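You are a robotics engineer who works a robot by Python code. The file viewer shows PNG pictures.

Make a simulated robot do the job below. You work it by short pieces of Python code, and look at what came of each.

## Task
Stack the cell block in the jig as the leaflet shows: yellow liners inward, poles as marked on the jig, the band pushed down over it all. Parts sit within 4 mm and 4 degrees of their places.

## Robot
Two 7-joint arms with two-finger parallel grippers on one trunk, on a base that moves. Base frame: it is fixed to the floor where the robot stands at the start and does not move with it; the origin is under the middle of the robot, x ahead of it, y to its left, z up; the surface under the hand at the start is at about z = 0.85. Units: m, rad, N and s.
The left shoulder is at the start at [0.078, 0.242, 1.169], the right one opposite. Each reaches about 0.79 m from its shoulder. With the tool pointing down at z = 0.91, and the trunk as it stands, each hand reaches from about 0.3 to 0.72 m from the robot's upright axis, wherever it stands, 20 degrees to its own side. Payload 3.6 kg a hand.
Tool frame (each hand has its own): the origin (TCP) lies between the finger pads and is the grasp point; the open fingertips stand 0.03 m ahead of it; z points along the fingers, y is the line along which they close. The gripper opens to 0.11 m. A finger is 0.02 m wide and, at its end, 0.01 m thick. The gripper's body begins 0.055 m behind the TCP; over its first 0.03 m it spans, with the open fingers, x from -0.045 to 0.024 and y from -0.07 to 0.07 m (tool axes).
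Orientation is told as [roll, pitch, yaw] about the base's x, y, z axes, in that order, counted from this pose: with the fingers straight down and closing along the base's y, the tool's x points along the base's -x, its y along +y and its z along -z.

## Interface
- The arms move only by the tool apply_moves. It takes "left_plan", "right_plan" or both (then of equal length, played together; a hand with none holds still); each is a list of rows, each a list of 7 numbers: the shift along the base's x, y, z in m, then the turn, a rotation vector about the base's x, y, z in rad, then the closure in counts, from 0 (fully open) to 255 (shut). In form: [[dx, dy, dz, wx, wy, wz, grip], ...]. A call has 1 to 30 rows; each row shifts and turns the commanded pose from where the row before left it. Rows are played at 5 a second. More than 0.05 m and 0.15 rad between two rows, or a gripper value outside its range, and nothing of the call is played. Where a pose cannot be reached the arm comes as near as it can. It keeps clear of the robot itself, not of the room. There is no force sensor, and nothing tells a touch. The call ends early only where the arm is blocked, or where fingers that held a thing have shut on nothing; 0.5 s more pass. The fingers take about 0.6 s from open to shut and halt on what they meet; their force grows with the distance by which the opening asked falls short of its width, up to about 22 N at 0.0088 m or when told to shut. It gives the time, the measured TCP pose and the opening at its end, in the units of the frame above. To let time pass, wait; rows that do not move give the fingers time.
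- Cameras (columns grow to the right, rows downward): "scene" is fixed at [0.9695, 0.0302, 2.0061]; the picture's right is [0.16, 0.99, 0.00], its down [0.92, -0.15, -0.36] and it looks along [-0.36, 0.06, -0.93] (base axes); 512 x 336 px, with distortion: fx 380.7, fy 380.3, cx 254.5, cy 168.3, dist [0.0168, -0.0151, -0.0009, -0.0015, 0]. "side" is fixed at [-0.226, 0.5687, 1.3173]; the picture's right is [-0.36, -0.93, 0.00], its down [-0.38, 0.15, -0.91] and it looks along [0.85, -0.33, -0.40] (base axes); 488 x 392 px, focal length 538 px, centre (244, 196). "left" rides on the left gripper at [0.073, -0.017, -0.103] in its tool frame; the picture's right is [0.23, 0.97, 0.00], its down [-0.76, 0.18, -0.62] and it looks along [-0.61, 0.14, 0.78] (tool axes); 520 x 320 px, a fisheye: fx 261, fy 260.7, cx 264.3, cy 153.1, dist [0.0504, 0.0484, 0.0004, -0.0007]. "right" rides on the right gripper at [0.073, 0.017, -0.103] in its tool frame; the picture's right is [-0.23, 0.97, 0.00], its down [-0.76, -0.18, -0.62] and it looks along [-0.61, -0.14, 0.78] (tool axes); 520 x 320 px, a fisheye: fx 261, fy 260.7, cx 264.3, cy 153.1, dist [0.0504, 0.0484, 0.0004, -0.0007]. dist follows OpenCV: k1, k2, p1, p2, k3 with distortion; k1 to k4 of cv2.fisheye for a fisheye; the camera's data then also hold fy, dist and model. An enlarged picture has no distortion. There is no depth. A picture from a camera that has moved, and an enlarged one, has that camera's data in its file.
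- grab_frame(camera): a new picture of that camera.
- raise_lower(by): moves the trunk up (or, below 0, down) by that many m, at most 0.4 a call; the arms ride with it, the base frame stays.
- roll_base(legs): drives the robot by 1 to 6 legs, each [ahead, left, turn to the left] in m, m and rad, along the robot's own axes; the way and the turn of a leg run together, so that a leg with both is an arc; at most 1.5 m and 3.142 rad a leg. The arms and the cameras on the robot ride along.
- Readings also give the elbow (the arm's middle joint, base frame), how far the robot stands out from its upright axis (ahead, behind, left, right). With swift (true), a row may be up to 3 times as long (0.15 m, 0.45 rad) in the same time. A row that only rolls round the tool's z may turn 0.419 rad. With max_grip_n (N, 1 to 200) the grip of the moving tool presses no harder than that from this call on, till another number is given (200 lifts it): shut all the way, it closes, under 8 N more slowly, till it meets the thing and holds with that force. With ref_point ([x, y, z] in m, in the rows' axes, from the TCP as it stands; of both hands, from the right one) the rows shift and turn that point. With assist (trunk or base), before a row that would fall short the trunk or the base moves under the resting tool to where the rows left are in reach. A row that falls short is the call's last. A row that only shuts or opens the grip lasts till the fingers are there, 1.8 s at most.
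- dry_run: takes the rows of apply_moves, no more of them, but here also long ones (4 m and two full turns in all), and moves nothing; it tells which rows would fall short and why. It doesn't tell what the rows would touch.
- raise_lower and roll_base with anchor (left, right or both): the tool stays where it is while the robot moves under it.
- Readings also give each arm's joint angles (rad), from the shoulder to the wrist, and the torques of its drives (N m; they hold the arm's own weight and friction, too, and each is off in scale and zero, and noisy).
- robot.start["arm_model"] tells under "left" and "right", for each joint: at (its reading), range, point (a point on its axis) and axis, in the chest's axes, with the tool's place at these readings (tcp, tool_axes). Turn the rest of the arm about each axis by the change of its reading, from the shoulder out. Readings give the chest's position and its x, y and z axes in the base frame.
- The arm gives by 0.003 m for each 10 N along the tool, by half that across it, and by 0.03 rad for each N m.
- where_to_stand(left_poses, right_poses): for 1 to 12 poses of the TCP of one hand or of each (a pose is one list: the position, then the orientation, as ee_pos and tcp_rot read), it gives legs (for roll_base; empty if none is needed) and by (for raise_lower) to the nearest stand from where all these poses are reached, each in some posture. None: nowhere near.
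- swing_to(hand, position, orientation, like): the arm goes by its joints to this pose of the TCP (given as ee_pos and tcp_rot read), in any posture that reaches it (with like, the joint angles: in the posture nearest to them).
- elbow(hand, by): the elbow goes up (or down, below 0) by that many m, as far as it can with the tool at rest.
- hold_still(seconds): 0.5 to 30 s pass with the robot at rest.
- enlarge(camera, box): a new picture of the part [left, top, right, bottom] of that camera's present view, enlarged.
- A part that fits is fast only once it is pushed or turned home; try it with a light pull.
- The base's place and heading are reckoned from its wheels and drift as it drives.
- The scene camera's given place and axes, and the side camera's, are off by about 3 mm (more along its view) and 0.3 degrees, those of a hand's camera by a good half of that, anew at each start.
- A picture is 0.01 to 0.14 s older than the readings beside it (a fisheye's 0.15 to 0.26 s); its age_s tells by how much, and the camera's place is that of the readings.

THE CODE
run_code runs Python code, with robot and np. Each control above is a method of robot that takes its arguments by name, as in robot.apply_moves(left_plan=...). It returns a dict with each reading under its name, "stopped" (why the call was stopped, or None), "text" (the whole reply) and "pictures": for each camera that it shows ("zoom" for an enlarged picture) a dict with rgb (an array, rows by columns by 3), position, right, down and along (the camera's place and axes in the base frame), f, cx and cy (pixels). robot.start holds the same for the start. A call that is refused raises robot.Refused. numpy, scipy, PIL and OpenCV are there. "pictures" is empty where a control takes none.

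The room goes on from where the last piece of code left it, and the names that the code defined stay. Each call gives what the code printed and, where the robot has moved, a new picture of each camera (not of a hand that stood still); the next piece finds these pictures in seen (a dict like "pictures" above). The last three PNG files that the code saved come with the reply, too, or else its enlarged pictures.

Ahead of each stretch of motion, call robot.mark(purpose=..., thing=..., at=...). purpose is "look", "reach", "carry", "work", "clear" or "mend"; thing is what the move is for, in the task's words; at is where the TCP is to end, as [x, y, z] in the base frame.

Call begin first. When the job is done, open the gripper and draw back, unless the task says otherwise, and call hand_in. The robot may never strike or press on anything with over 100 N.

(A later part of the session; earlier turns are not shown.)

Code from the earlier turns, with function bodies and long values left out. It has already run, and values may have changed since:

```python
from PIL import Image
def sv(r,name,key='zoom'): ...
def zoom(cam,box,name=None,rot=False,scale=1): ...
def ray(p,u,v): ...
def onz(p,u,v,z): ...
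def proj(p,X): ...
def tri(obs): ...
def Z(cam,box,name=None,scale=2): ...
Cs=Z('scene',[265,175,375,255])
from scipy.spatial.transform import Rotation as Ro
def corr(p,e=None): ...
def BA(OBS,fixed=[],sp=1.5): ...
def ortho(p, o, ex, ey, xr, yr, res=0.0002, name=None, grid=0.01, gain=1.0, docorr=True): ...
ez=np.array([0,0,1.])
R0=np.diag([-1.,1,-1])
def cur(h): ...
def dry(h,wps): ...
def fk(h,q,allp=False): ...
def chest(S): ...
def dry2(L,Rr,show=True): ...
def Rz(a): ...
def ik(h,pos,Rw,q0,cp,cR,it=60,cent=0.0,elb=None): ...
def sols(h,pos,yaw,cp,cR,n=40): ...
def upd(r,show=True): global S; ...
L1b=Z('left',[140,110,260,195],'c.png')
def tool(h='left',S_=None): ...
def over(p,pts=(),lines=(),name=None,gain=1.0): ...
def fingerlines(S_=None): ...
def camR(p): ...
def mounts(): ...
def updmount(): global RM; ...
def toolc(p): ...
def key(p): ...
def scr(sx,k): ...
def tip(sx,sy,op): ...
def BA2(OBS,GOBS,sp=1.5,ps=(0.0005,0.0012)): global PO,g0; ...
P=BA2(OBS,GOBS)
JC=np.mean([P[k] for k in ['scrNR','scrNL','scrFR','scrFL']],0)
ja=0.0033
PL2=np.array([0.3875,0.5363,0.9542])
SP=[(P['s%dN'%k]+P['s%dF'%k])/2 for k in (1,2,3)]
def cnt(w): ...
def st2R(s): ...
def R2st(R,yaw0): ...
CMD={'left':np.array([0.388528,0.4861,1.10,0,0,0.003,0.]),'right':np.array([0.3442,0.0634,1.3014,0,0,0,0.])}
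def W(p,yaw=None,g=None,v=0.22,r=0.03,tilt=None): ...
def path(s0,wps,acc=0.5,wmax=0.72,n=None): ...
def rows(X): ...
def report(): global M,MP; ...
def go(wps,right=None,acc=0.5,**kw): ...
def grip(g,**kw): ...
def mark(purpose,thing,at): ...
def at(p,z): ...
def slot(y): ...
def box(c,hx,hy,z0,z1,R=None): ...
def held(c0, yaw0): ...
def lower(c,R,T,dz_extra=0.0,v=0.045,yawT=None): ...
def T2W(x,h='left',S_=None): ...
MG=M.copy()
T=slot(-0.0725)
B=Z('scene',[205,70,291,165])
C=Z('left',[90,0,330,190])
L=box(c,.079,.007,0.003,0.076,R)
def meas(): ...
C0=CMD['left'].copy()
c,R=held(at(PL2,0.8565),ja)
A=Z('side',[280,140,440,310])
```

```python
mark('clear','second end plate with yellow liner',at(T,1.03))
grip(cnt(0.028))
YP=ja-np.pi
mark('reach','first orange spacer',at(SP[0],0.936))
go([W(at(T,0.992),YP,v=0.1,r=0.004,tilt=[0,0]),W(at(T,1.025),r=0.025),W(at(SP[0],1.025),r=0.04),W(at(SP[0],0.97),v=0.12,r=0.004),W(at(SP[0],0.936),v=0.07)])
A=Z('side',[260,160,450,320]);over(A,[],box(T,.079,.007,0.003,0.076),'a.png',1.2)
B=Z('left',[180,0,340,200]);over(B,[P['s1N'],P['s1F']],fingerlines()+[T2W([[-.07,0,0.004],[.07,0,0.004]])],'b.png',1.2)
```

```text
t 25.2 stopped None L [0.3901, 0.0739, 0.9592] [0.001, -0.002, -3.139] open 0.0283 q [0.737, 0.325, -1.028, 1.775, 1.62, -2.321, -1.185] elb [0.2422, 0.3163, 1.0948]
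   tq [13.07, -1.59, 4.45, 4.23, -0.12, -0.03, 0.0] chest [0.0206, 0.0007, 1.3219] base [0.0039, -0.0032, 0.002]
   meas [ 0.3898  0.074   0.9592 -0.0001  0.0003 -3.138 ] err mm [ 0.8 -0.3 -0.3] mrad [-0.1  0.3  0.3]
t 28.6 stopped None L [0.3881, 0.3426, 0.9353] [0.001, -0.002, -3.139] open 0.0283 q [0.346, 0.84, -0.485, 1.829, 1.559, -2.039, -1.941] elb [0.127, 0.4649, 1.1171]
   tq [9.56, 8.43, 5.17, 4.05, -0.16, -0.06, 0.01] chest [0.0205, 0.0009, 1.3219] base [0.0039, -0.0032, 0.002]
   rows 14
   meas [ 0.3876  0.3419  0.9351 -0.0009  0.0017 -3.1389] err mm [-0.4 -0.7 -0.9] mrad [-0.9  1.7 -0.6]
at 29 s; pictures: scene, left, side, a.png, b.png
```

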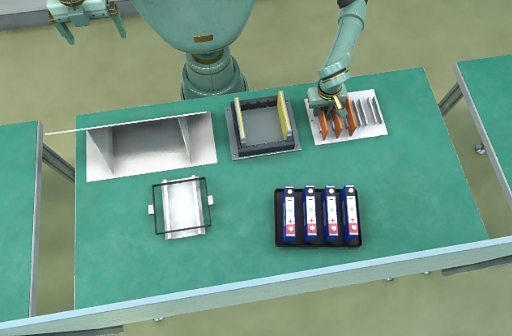

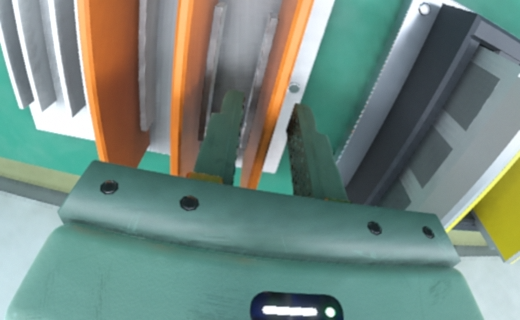

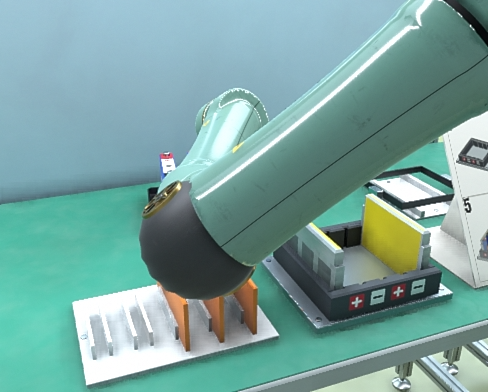

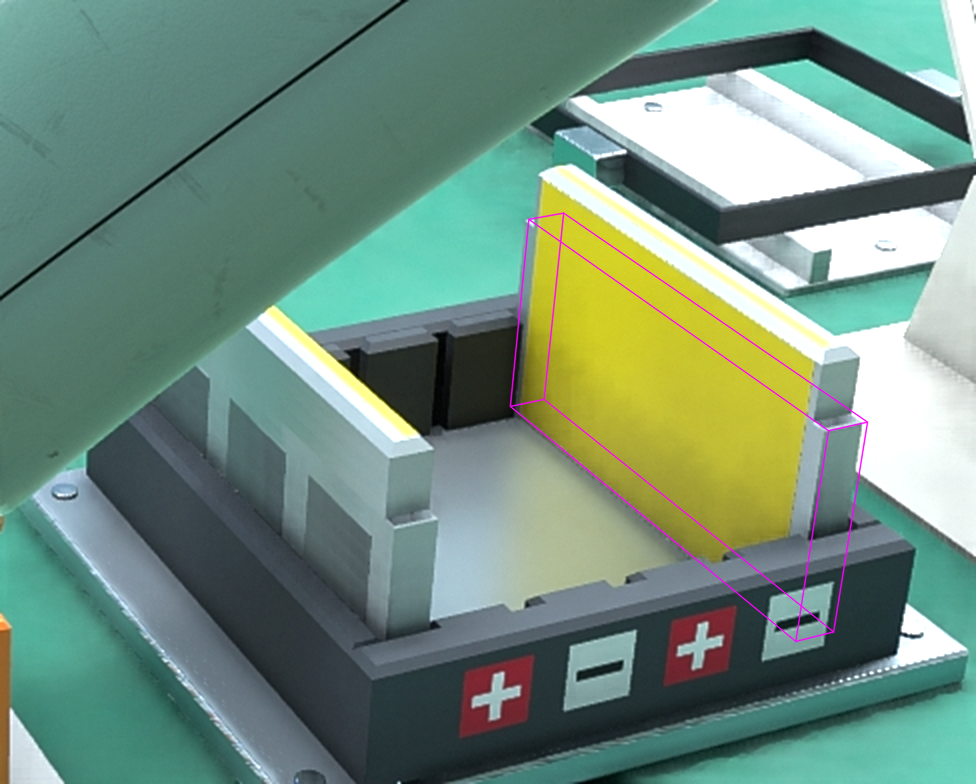

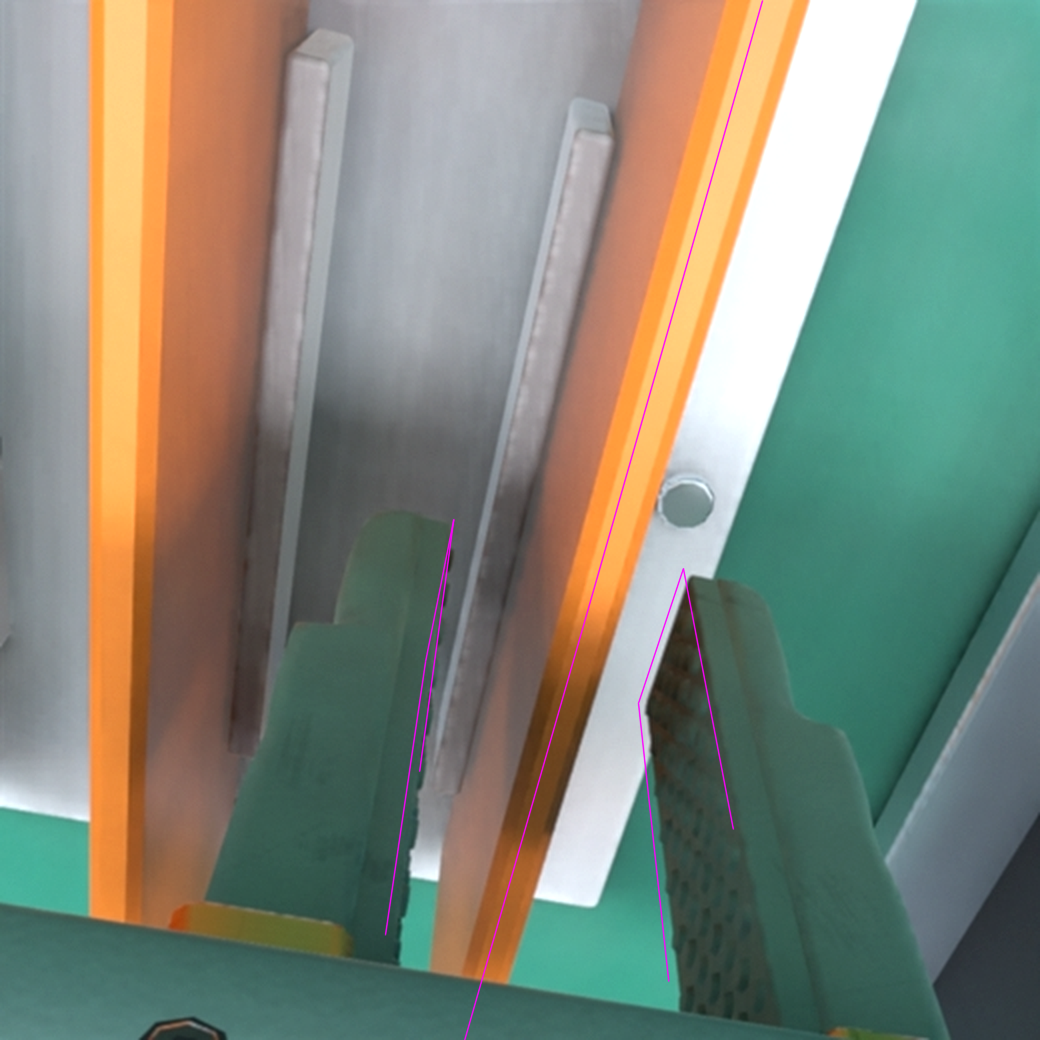

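```python
def held(c0,yaw0=None):
    Rg=st2R(MG).as_matrix();l=Rg.T@(np.array(c0)-MG[:3]);l[1]=0
    up=Rg.T@ez;Rl=Ro.from_rotvec([0,np.arctan2(up[0],up[2]),0]).as_matrix()
    Rn=st2R(M).as_matrix();return M[:3]+Rn@l,Rn@Rl
def spacer_carry(k,y):
    global MG,T,c,R,A,B,C
    grip(255);MG=M.copy();T=slot(y)
    mark('carry',['first','second','third'][k]+' orange spacer',at(T,0.939))
    go([W(at(SP[k],0.965),v=0.08,r=0.005),W(at(SP[k],1.065),r=0.025),W(at(T,1.065),r=0.02),W(at(T,0.989),v=0.12)])
    c,R=held(at(SP[k],0.8565));print('bottom',c,'slot',T,R2st(R,0))
    A=Z('side',[290,160,450,310]);B=Z('scene',[220,80,306,165]);C=Z('left',[150,0,350,190])
    L=box(c,.0785,.003,0.001,0.074,R)
    over(A,[],L,'a.png',1.2);over(B,[],L,'b.png',1.2);over(C,[],L[:1]+box(T,.08,.0035,0,.037)[1:2],'c.png',1.3)
spacer_carry(0,-0.0343)
```

```text
t 29.7 stopped None L [0.388, 0.3429, 0.9355] [0.001, -0.002, -3.139] open 0.0056 q [0.346, 0.841, -0.485, 1.829, 1.56, -2.039, -1.941] elb [0.127, 0.4649, 1.1171]
   tq [10.07, 8.21, 5.27, 3.39, 0.02, -0.16, 0.04] chest [0.0204, 0.001, 1.3219] base [0.0039, -0.0032, 0.002]
   meas [ 0.3874  0.3422  0.9354 -0.0009  0.0018 -3.1389] err mm [-0.5 -0.4 -0.6] mrad [-0.9  1.8 -0.6]
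t 32.9 stopped None L [0.3883, 0.1112, 0.9904] [0.001, -0.002, -3.139] open 0.0056 q [0.794, 0.452, -1.019, 1.894, 1.775, -2.367, -1.126] elb [0.248, 0.3552, 1.113]
   tq [12.58, 0.43, 5.07, 3.89, -0.15, 0.04, -0.06] chest [0.0207, 0.0008, 1.3213] base [0.0039, -0.0032, 0.002]
   rows 14
   meas [ 0.3874  0.1112  0.9899 -0.0019  0.0012 -3.1377] err mm [-0.8 -1.2  0.9] mrad [-1.9  1.2  0.6]
bottom [0.388 0.111 0.911] slot [0.3882 0.1124 0.8605] [np.float64(-0.0019387135602206655), np.float64(-0.0005627101609289598), np.float64(-3.1376792478004507)]
at 33 s; pictures: scene, left, side, a.png, b.png, c.png
```

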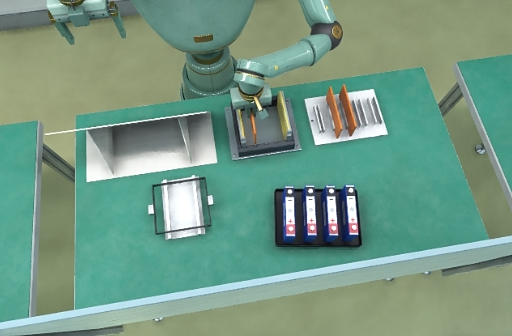

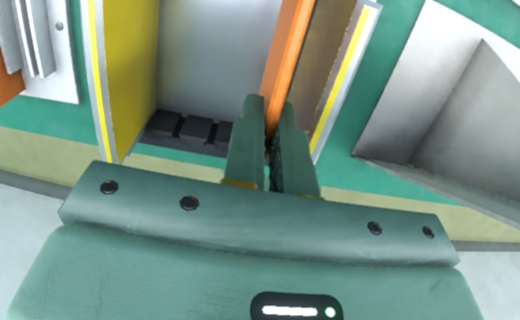

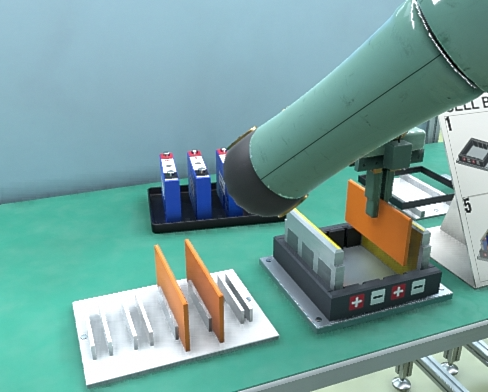

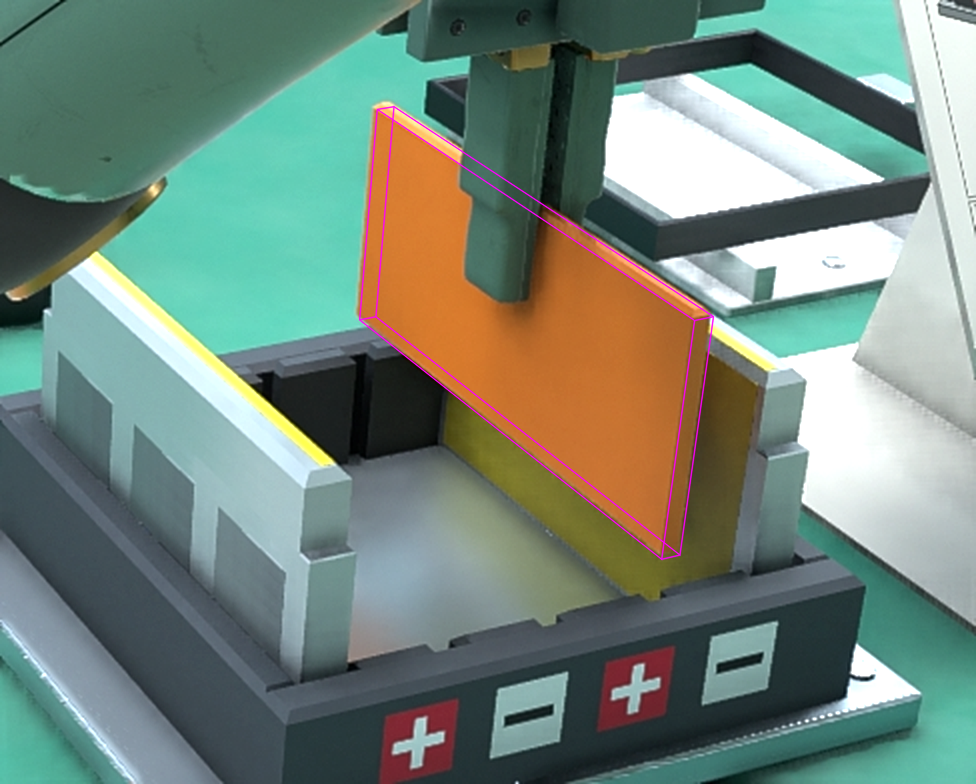

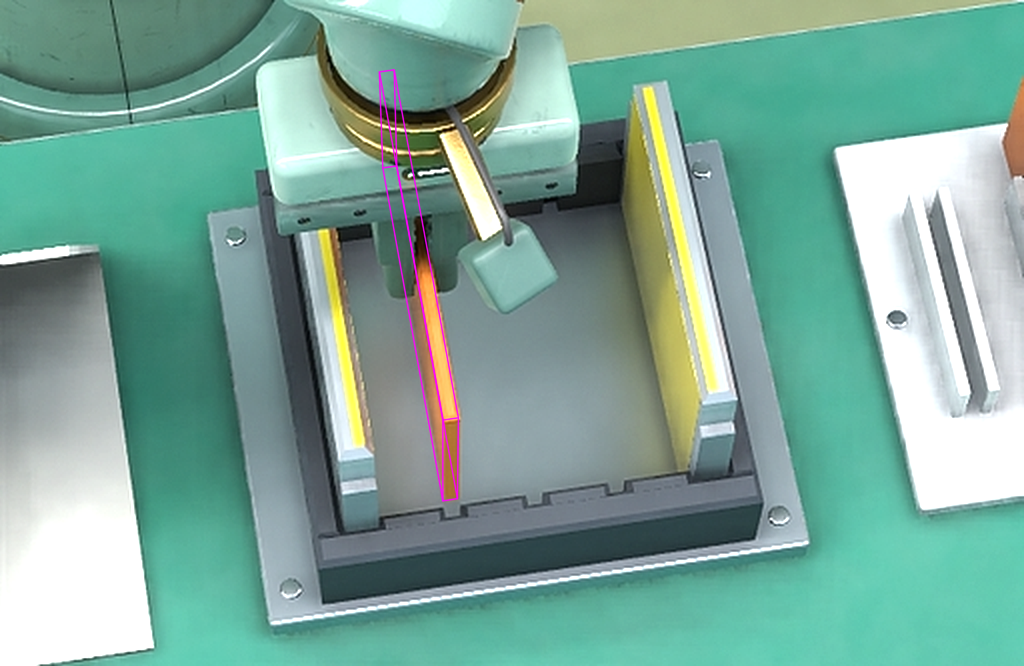

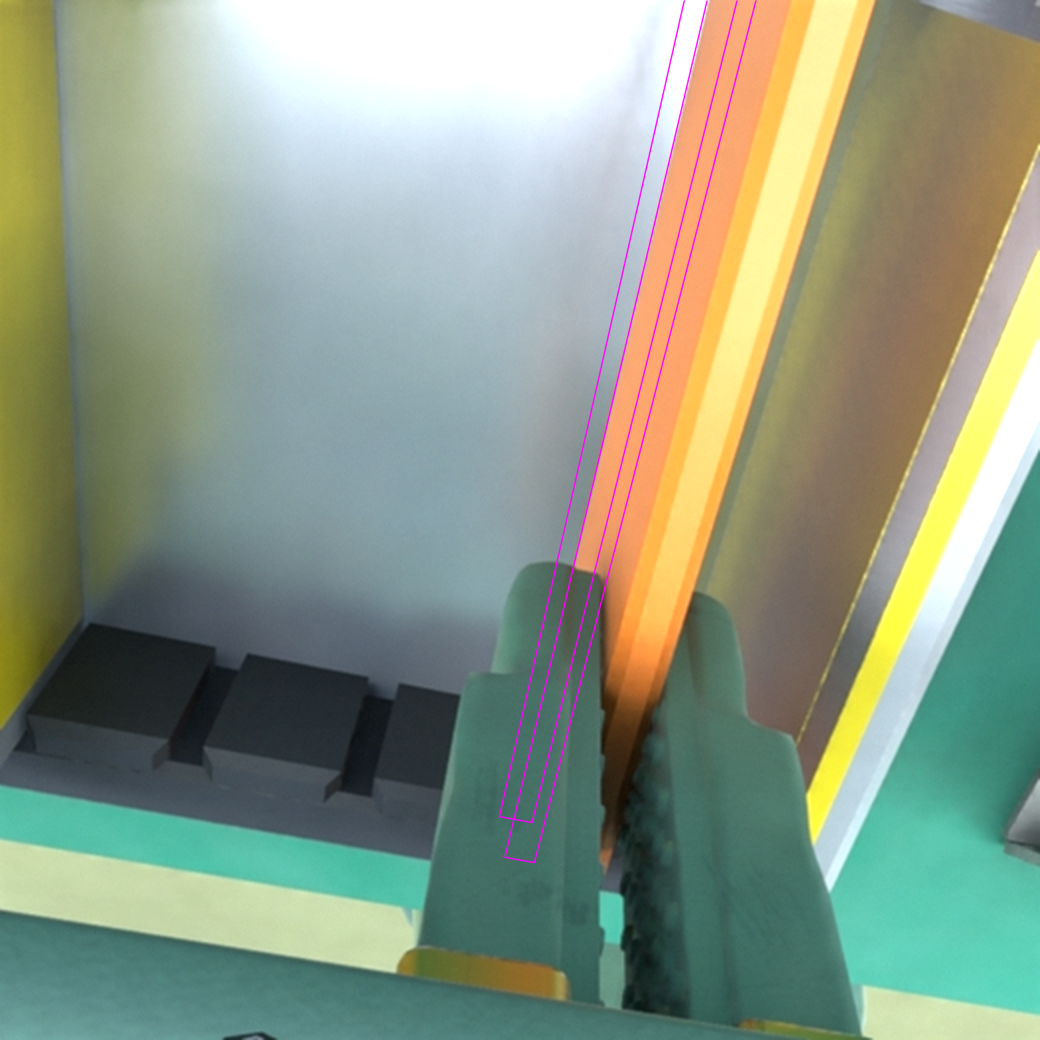

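```python
def lower(dx,dy,dz,v=0.045,dyaw=0.0):
    C0=CMD['left'].copy()
    return go([W(C0[:3]+[dx,dy,-0.005],C0[5]+dyaw,v=0.025,r=0.001),W(C0[:3]+[dx,dy,dz],v=v)])
lower(-0.0002,0.0011,-0.0508)
c,R=held(at(SP[0],0.8565));print('bottom',c,'slot',T,R2st(R,0))
A=Z('side',[290,160,450,310]);over(A,[],box(T,.0785,.003,0.001,0.074),'a.png',1.2)
```

```text
t 34.7 stopped None L [0.3885, 0.1136, 0.9385] [0.005, -0.002, -3.137] open 0.0056 q [0.654, 0.415, -0.967, 1.803, 1.543, -2.243, -1.325] elb [0.2207, 0.3472, 1.0883]
   tq [11.91, 1.54, 3.84, 3.52, -0.34, -0.6, 0.0] chest [0.0197, -0.0008, 1.3218] base [0.0039, -0.0032, 0.002]
   rows 7
   meas [ 0.3873  0.1128  0.9385 -0.0039  0.0015 -3.1371] err mm [-0.7 -0.7  0.3] mrad [-3.9  1.5  1.2]
bottom [0.3879 0.1125 0.8596] slot [0.3882 0.1124 0.8605] [np.float64(-0.00392829228843101), np.float64(-0.00022797475959200782), np.float64(-3.137070599960892)]
at 35 s; pictures: scene, left, side, a.png
```

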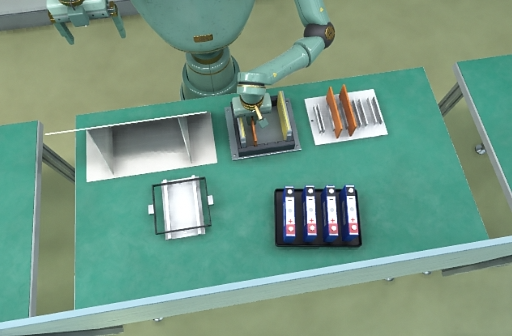

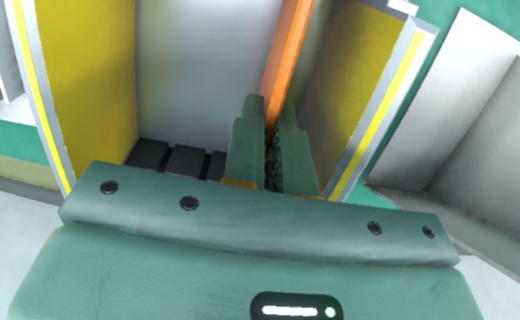

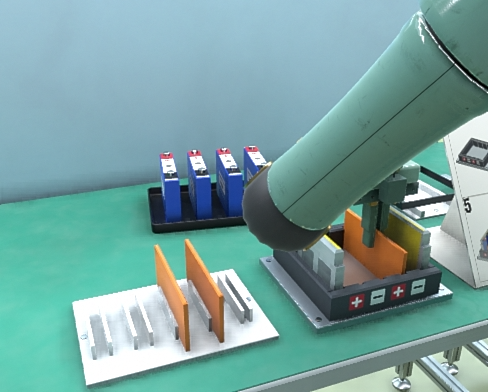

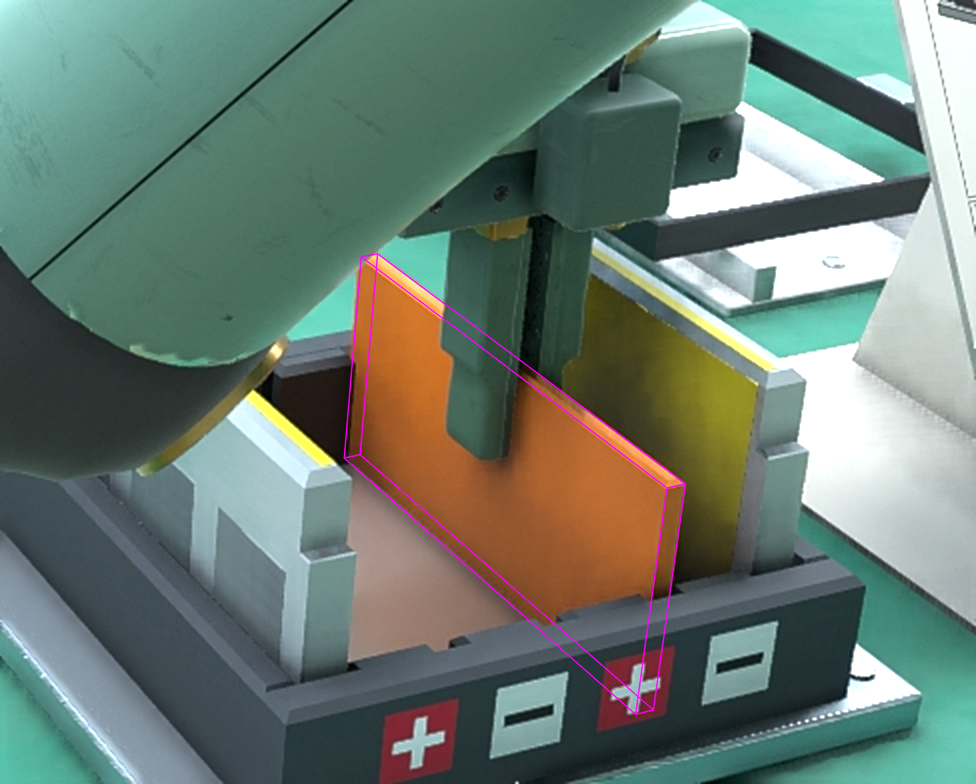

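```python
def spacer_next(k):
    C0=CMD['left'].copy()
    mark('clear',['first','second','third'][k-1]+' orange spacer',at(C0,1.02))
    grip(cnt(0.02))
    mark('reach',['first','second','third'][k]+' orange spacer',at(SP[k],0.936))
    go([W(at(C0,0.985),YP,v=0.12,r=0.004,tilt=[0,0]),W(at(C0,1.025),r=0.025),W(at(SP[k],1.025),g=cnt(0.028),r=0.04),W(at(SP[k],0.97),v=0.12,r=0.004),W(at(SP[k],0.936),v=0.07)])
    assert np.abs(M[:3]-at(SP[k],0.936)).max()<0.003
spacer_next(1)
spacer_carry(1,0.0)
```

```text
t 35.2 stopped None L [0.3891, 0.113, 0.9361] [-0.001, -0.002, -3.137] open 0.0205 q [0.656, 0.414, -0.969, 1.798, 1.541, -2.246, -1.323] elb [0.2221, 0.345, 1.0845]
   tq [11.75, -0.31, 4.34, 4.23, -0.05, -0.01, -0.01] chest [0.02, -0.0004, 1.3217] base [0.0039, -0.0032, 0.002]
   meas [ 0.3876  0.1129  0.9374  0.0008  0.0025 -3.1372] err mm [-0.4 -0.5 -0.8] mrad [0.8 2.5 1.1]
t 38.6 stopped None L [0.3871, 0.388, 0.9364] [-0.003, -0.002, -3.139] open 0.0264 q [0.274, 0.88, -0.358, 1.773, 1.564, -2.012, -2.087] elb [0.1124, 0.4743, 1.1235]
   tq [8.58, 9.04, 5.55, 3.48, -0.12, 0.07, 0.0] chest [0.02, -0.0002, 1.3216] base [0.0039, -0.0032, 0.002]
   rows 15
   meas [ 0.3861  0.3885  0.9361  0.0021  0.0015 -3.1385] err mm [-1.7 -0.1  0.1] mrad [ 2.1  1.5 -0.2]
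t 39.1 stopped None L [0.3875, 0.3889, 0.9362] [-0.001, -0.002, -3.139] open 0.0054 q [0.278, 0.878, -0.361, 1.775, 1.566, -2.014, -2.084] elb [0.1149, 0.4762, 1.1273]
   tq [9.49, 8.59, 4.96, 3.2, -0.16, 0.06, -0.05] chest [0.02, -0.0004, 1.3217] base [0.0039, -0.0032, 0.002]
   meas [ 0.3863  0.3886  0.9365  0.0011  0.0014 -3.1397] err mm [-1.6  0.   0.5] mrad [ 1.1  1.4 -1.4]
t 42.3 stopped None L [0.3888, 0.1464, 0.9872] [-0.001, -0.002, -3.139] open 0.0054 q [0.73, 0.527, -0.934, 1.936, 1.78, -2.388, -1.19] elb [0.2293, 0.3797, 1.1138]
   tq [12.64, 1.35, 4.96, 4.14, -0.16, 0.01, -0.01] chest [0.0203, -0.0004, 1.3214] base [0.0039, -0.0032, 0.002]
   rows 14
   meas [ 0.388   0.1465  0.9879  0.0024  0.0017 -3.1387] err mm [-0.1 -0.2 -1.1] mrad [ 2.4  1.7 -0.4]
bottom [0.3896 0.1467 0.9079] slot [0.3881 0.1467 0.8605] [np.float64(0.0023690457190831157), np.float64(0.0002457982835057876), np.float64(-3.1387046476468057)]
at 42 s; pictures: scene, left, side, a.png, b.png, c.png
```

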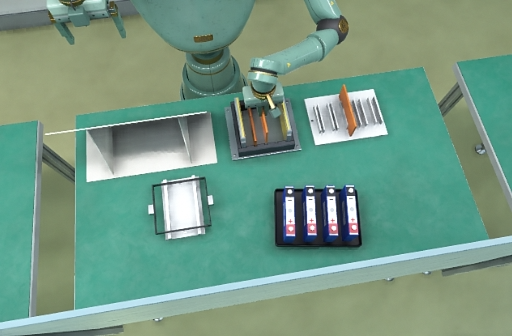

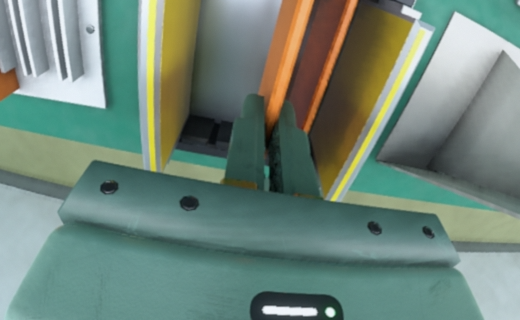

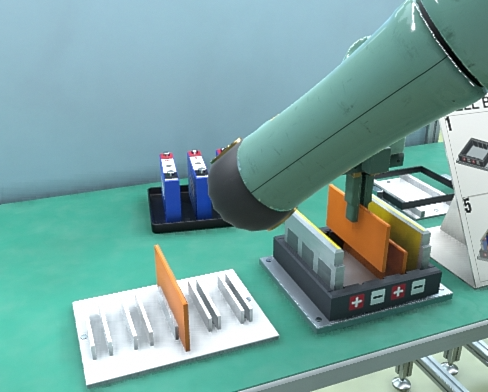

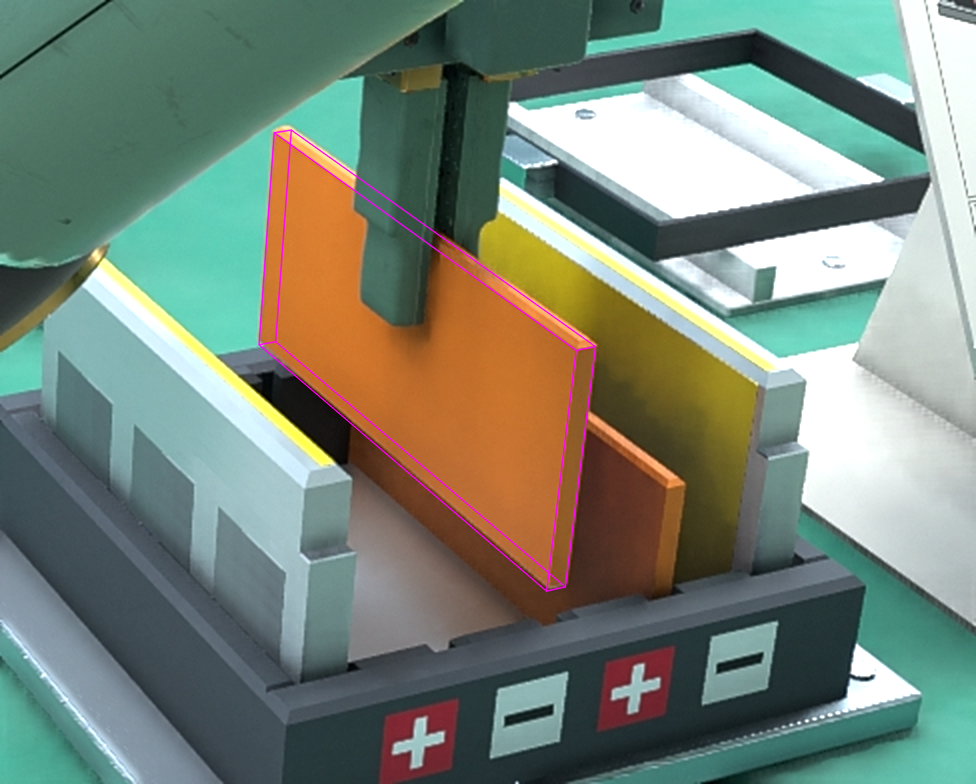

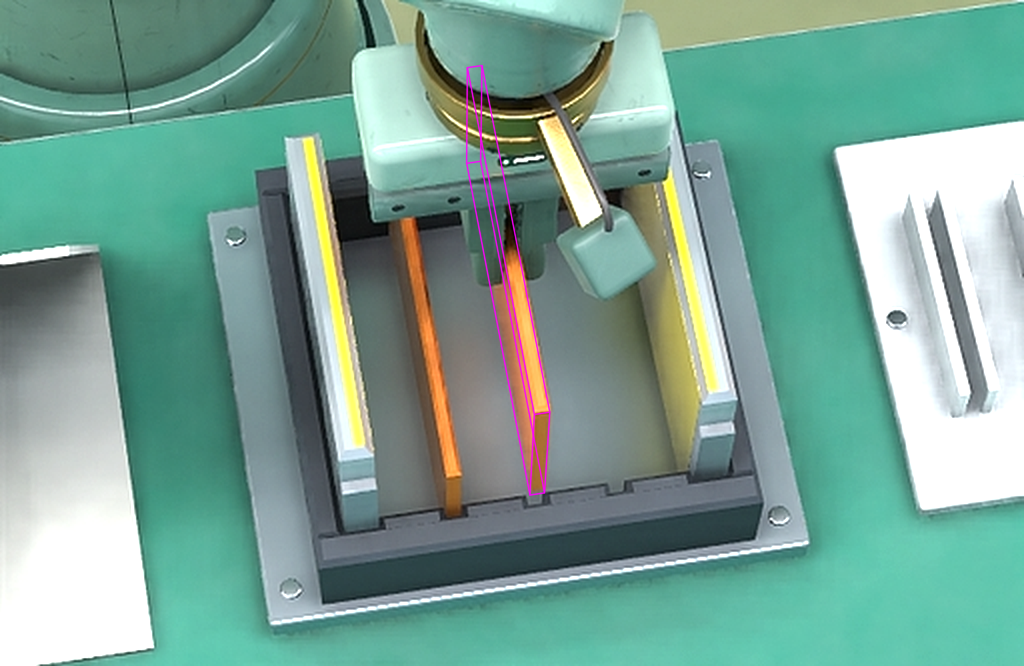

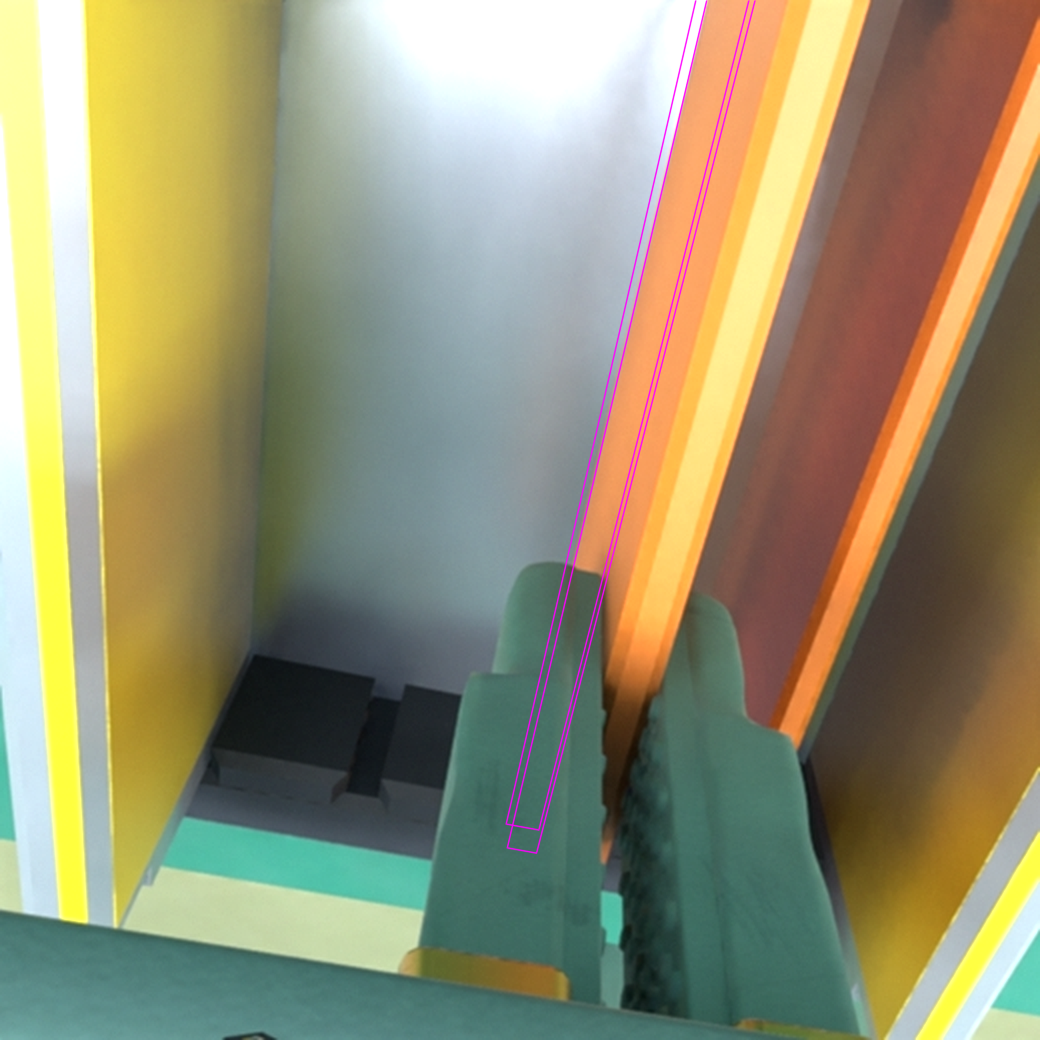

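```python
lower(-0.0014,0.0,-0.0482)
c,R=held(at(SP[1],0.8565));print('bottom',c,'slot',T,R2st(R,0))
A=Z('side',[290,160,450,310]);over(A,[],box(T,.0785,.003,0.001,0.074),'a.png',1.2)
```

```text
t 44.0 stopped None L [0.3874, 0.1472, 0.9418] [-0.001, 0.0, -3.137] open 0.0054 q [0.611, 0.489, -0.899, 1.857, 1.56, -2.262, -1.367] elb [0.2044, 0.3697, 1.0869]
   tq [10.63, 1.13, 3.7, 5.02, 0.16, -0.02, -0.02] chest [0.0205, -0.0005, 1.3214] base [0.0039, -0.0032, 0.002]
   rows 7
   meas [ 0.3864  0.1471  0.9411  0.0017 -0.0001 -3.1377] err mm [-0.3  0.4  0.3] mrad [ 1.7 -0.1  0.5]
bottom [0.3881 0.1472 0.8611] slot [0.3881 0.1467 0.8605] [np.float64(0.0017331575248190224), np.float64(-0.0014936214697186113), np.float64(-3.137748783979262)]
at 44 s; pictures: scene, left, side, a.png
```

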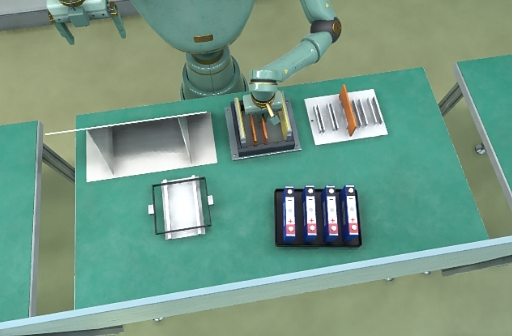

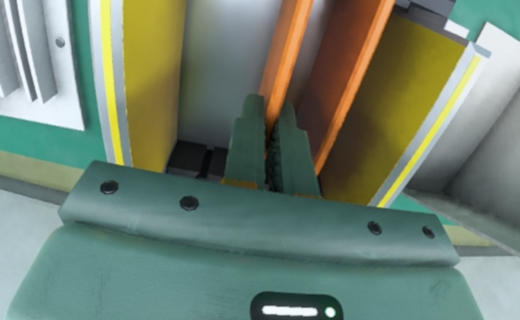

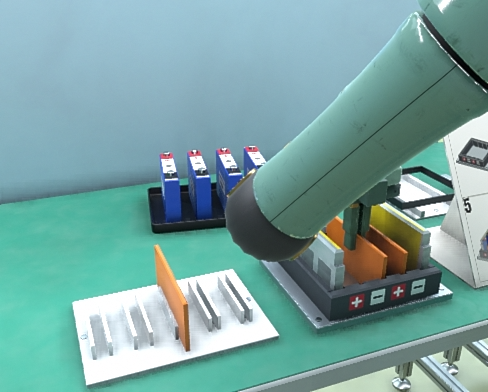

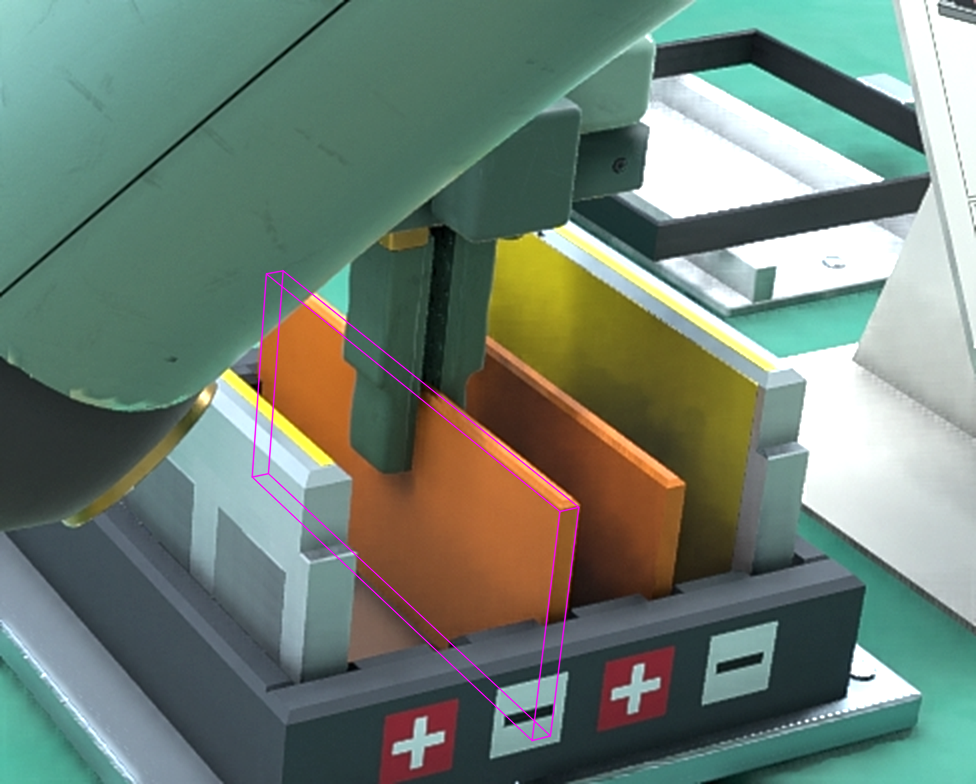

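```python
spacer_next(2)
spacer_carry(2,0.0343)
```

```text
t 44.6 stopped None L [0.3855, 0.1478, 0.9419] [-0.002, 0.002, -3.141] open 0.0204 q [0.609, 0.49, -0.901, 1.859, 1.559, -2.26, -1.368] elb [0.2037, 0.3676, 1.0878]
   tq [12.06, 1.68, 4.22, 4.12, 0.02, -0.15, 0.03] chest [0.0201, -0.0005, 1.3214] base [0.0039, -0.0032, 0.002]
   meas [ 0.385   0.1468  0.9401  0.0011 -0.0017 -3.1401] err mm [-1.7  0.1 -0.7] mrad [ 1.1 -1.7 -1.8]
t 48.0 stopped None L [0.3895, 0.4336, 0.9368] [0.004, 0.0, -3.138] open 0.0263 q [0.23, 0.899, -0.243, 1.682, 1.571, -1.988, -2.246] elb [0.1025, 0.4803, 1.1276]
   tq [8.54, 10.79, 5.57, 3.58, -0.13, 0.06, 0.02] chest [0.0202, -0.0003, 1.3218] base [0.0039, -0.0032, 0.002]
   rows 15
   meas [ 0.3878  0.4346  0.9369 -0.0042  0.0004 -3.1393] err mm [ 0.1 -0.1  0.9] mrad [-4.2  0.4 -1. ]
t 48.6 stopped None L [0.3874, 0.4352, 0.9366] [-0.005, -0.001, -3.14] open 0.0056 q [0.227, 0.899, -0.244, 1.689, 1.564, -1.988, -2.241] elb [0.1025, 0.4803, 1.1276]
   tq [8.56, 10.99, 5.28, 3.56, -0.16, 0.06, -0.09] chest [0.0201, -0.0004, 1.3218] base [0.0039, -0.0032, 0.002]
   meas [ 0.3861  0.4347  0.9363  0.0041  0.     -3.1403] err mm [-1.6 -0.   0.3] mrad [ 4.1  0.  -2. ]
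t 51.8 stopped None L [0.3877, 0.1819, 0.9898] [0.0, 0.001, -3.142] open 0.0056 q [0.682, 0.611, -0.862, 1.974, 1.787, -2.374, -1.265] elb [0.2142, 0.4032, 1.1152]
   tq [11.81, 2.64, 5.12, 4.11, -0.14, -0.07, 0.02] chest [0.0202, -0.0003, 1.3213] base [0.0039, -0.0032, 0.002]
   rows 14
   meas [ 0.3865  0.1814  0.9906 -0.0003 -0.0009 -3.1408] err mm [-1.5  0.4  1.6] mrad [-0.3 -0.9 -2.5]
bottom [0.3882 0.1814 0.9108] slot [0.388  0.181  0.8605] [np.float64(-0.00030731749011451986), np.float64(-0.0008655423774020705), np.float64(-3.140783042829999)]
at 52 s; pictures: scene, left, side, a.png, b.png, c.png
```

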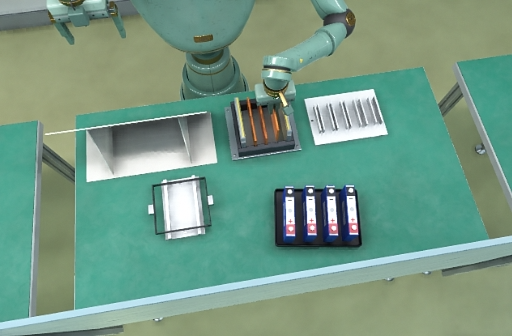

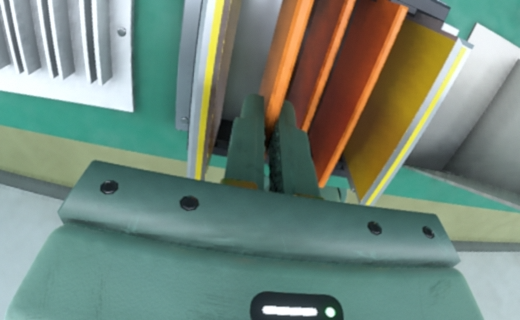

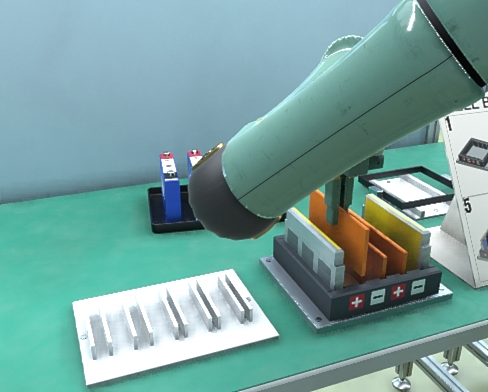

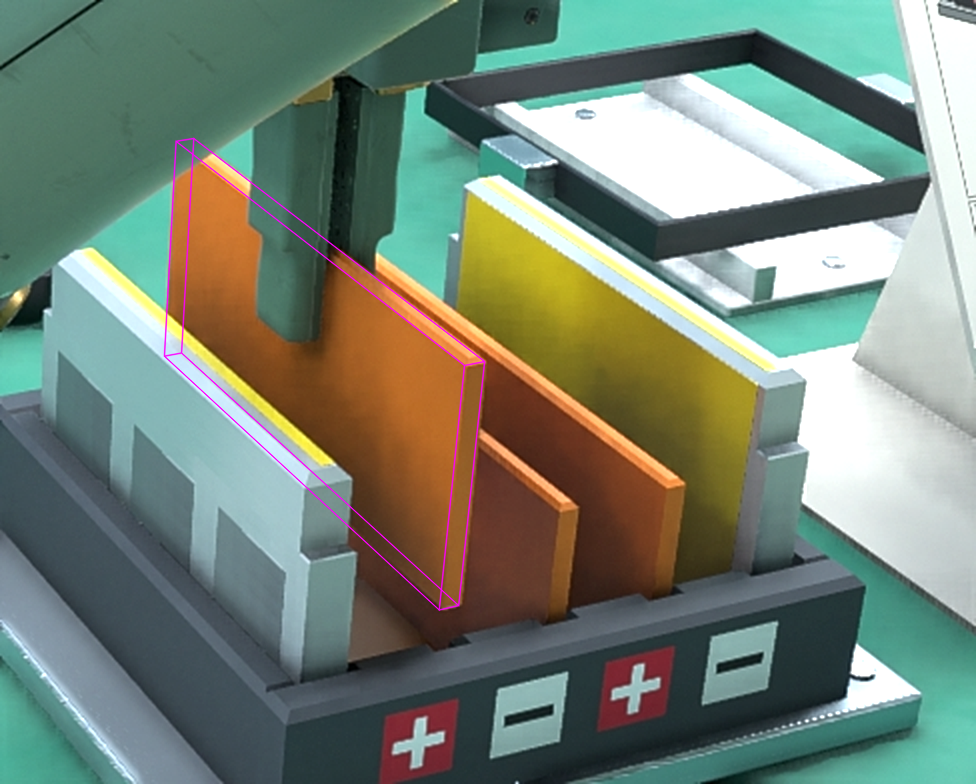

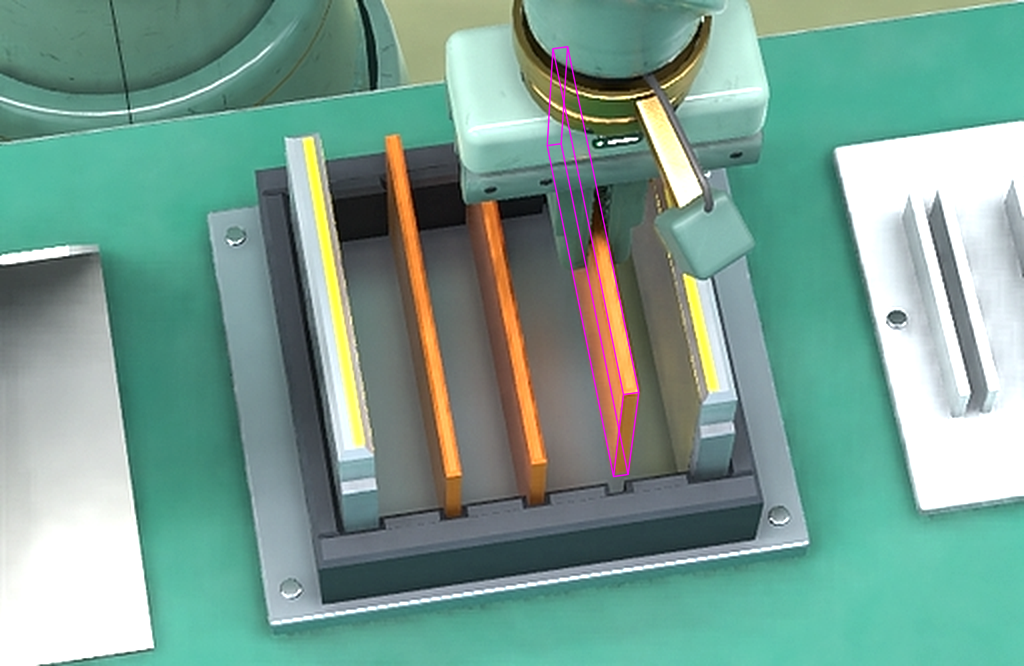

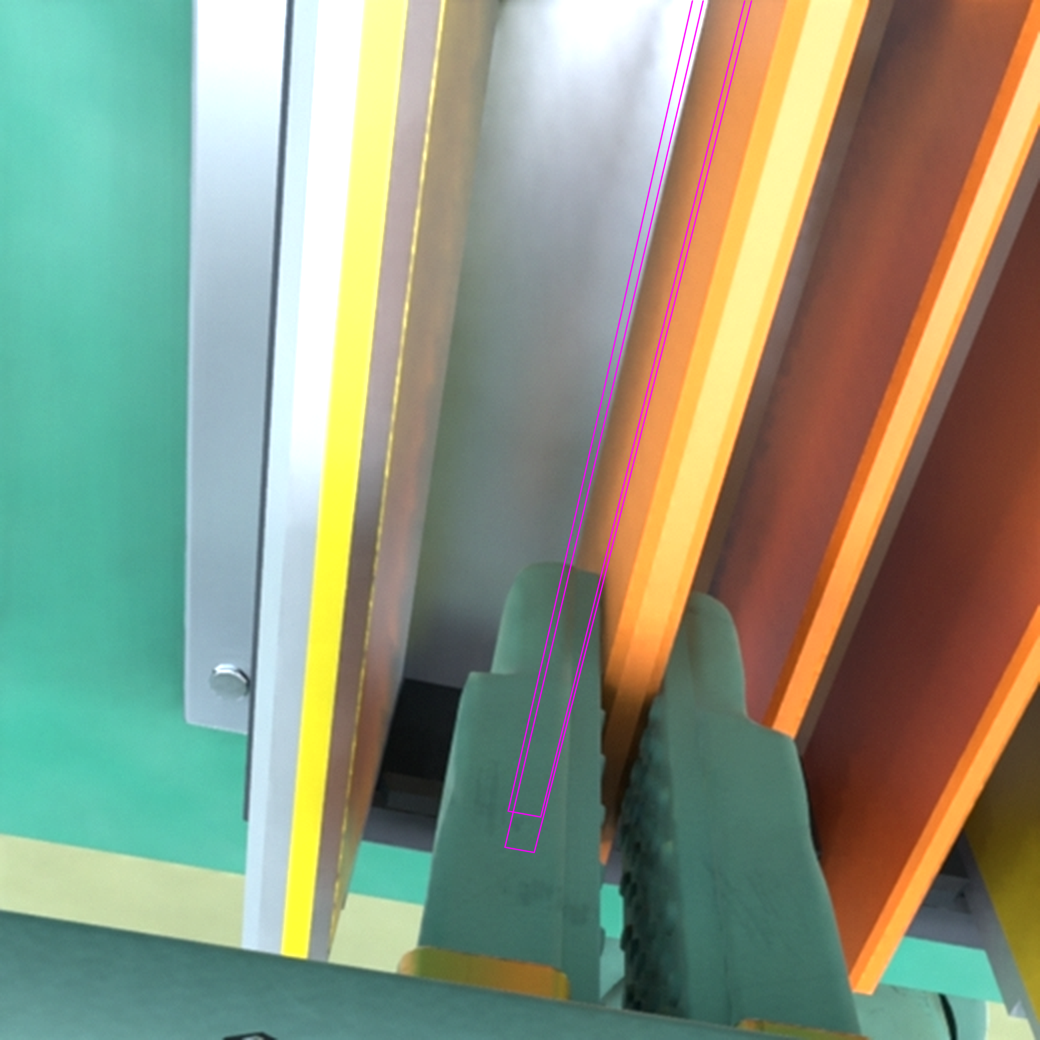

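```python
lower(-0.0005,-0.0003,-0.0495)
c,R=held(at(SP[2],0.8565));print('bottom',c,'slot',T,R2st(R,0))
A=Z('side',[290,160,450,310]);over(A,[],box(T,.0785,.003,0.001,0.074),'a.png',1.2)
cells=[P['c%dC'%k] for k in range(1,5)]
cy=[float(np.arctan2(*(P['c%dF'%k]-P['c%dN'%k])[1::-1])) for k in range(1,5)];print(cy)
a=cy[3];ex=np.array([np.cos(a),np.sin(a),0]);ey=np.array([-np.sin(a),np.cos(a),0])
Image.fromarray(ortho(Cs,at(cells[2],0.9495),ey,ex,(-.15,.09),(-.09,.09),0.0002)).save('b.png')
Image.fromarray(np.vstack([ortho(p,at(cells[2],0.85)+s*0.074*ex,ey,-ez,(-.15,.09),(-.115,.01),0.00025,gain=2) for p,s in ((Cs,1),(L1b,-1))])).save('c.png')
```

```text
t 53.7 stopped None L [0.3877, 0.1807, 0.9396] [0.0, 0.002, -3.142] open 0.0057 q [0.548, 0.548, -0.808, 1.88, 1.555, -2.257, -1.456] elb [0.1894, 0.3838, 1.0872]
   tq [11.47, 2.15, 4.05, 4.05, 0.12, -0.15, 0.03] chest [0.0201, -0.0004, 1.3218] base [0.0039, -0.0032, 0.002]
   rows 7
   meas [ 0.3867  0.1793  0.9401  0.0003 -0.0022 -3.1407] err mm [-0.8 -1.4  0.6] mrad [ 0.3 -2.2 -2.4]
bottom [0.3885 0.1793 0.8603] slot [0.388  0.181  0.8605] [np.float64(0.0002868395478805397), np.float64(-0.002158340056330283), np.float64(-3.1407274968197965)]
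[-0.165119079308755, -0.1659641063775562, -0.16632245244799174, -0.16878705886013956]
at 54 s; pictures: scene, left, side, a.png, b.png, c.png
```

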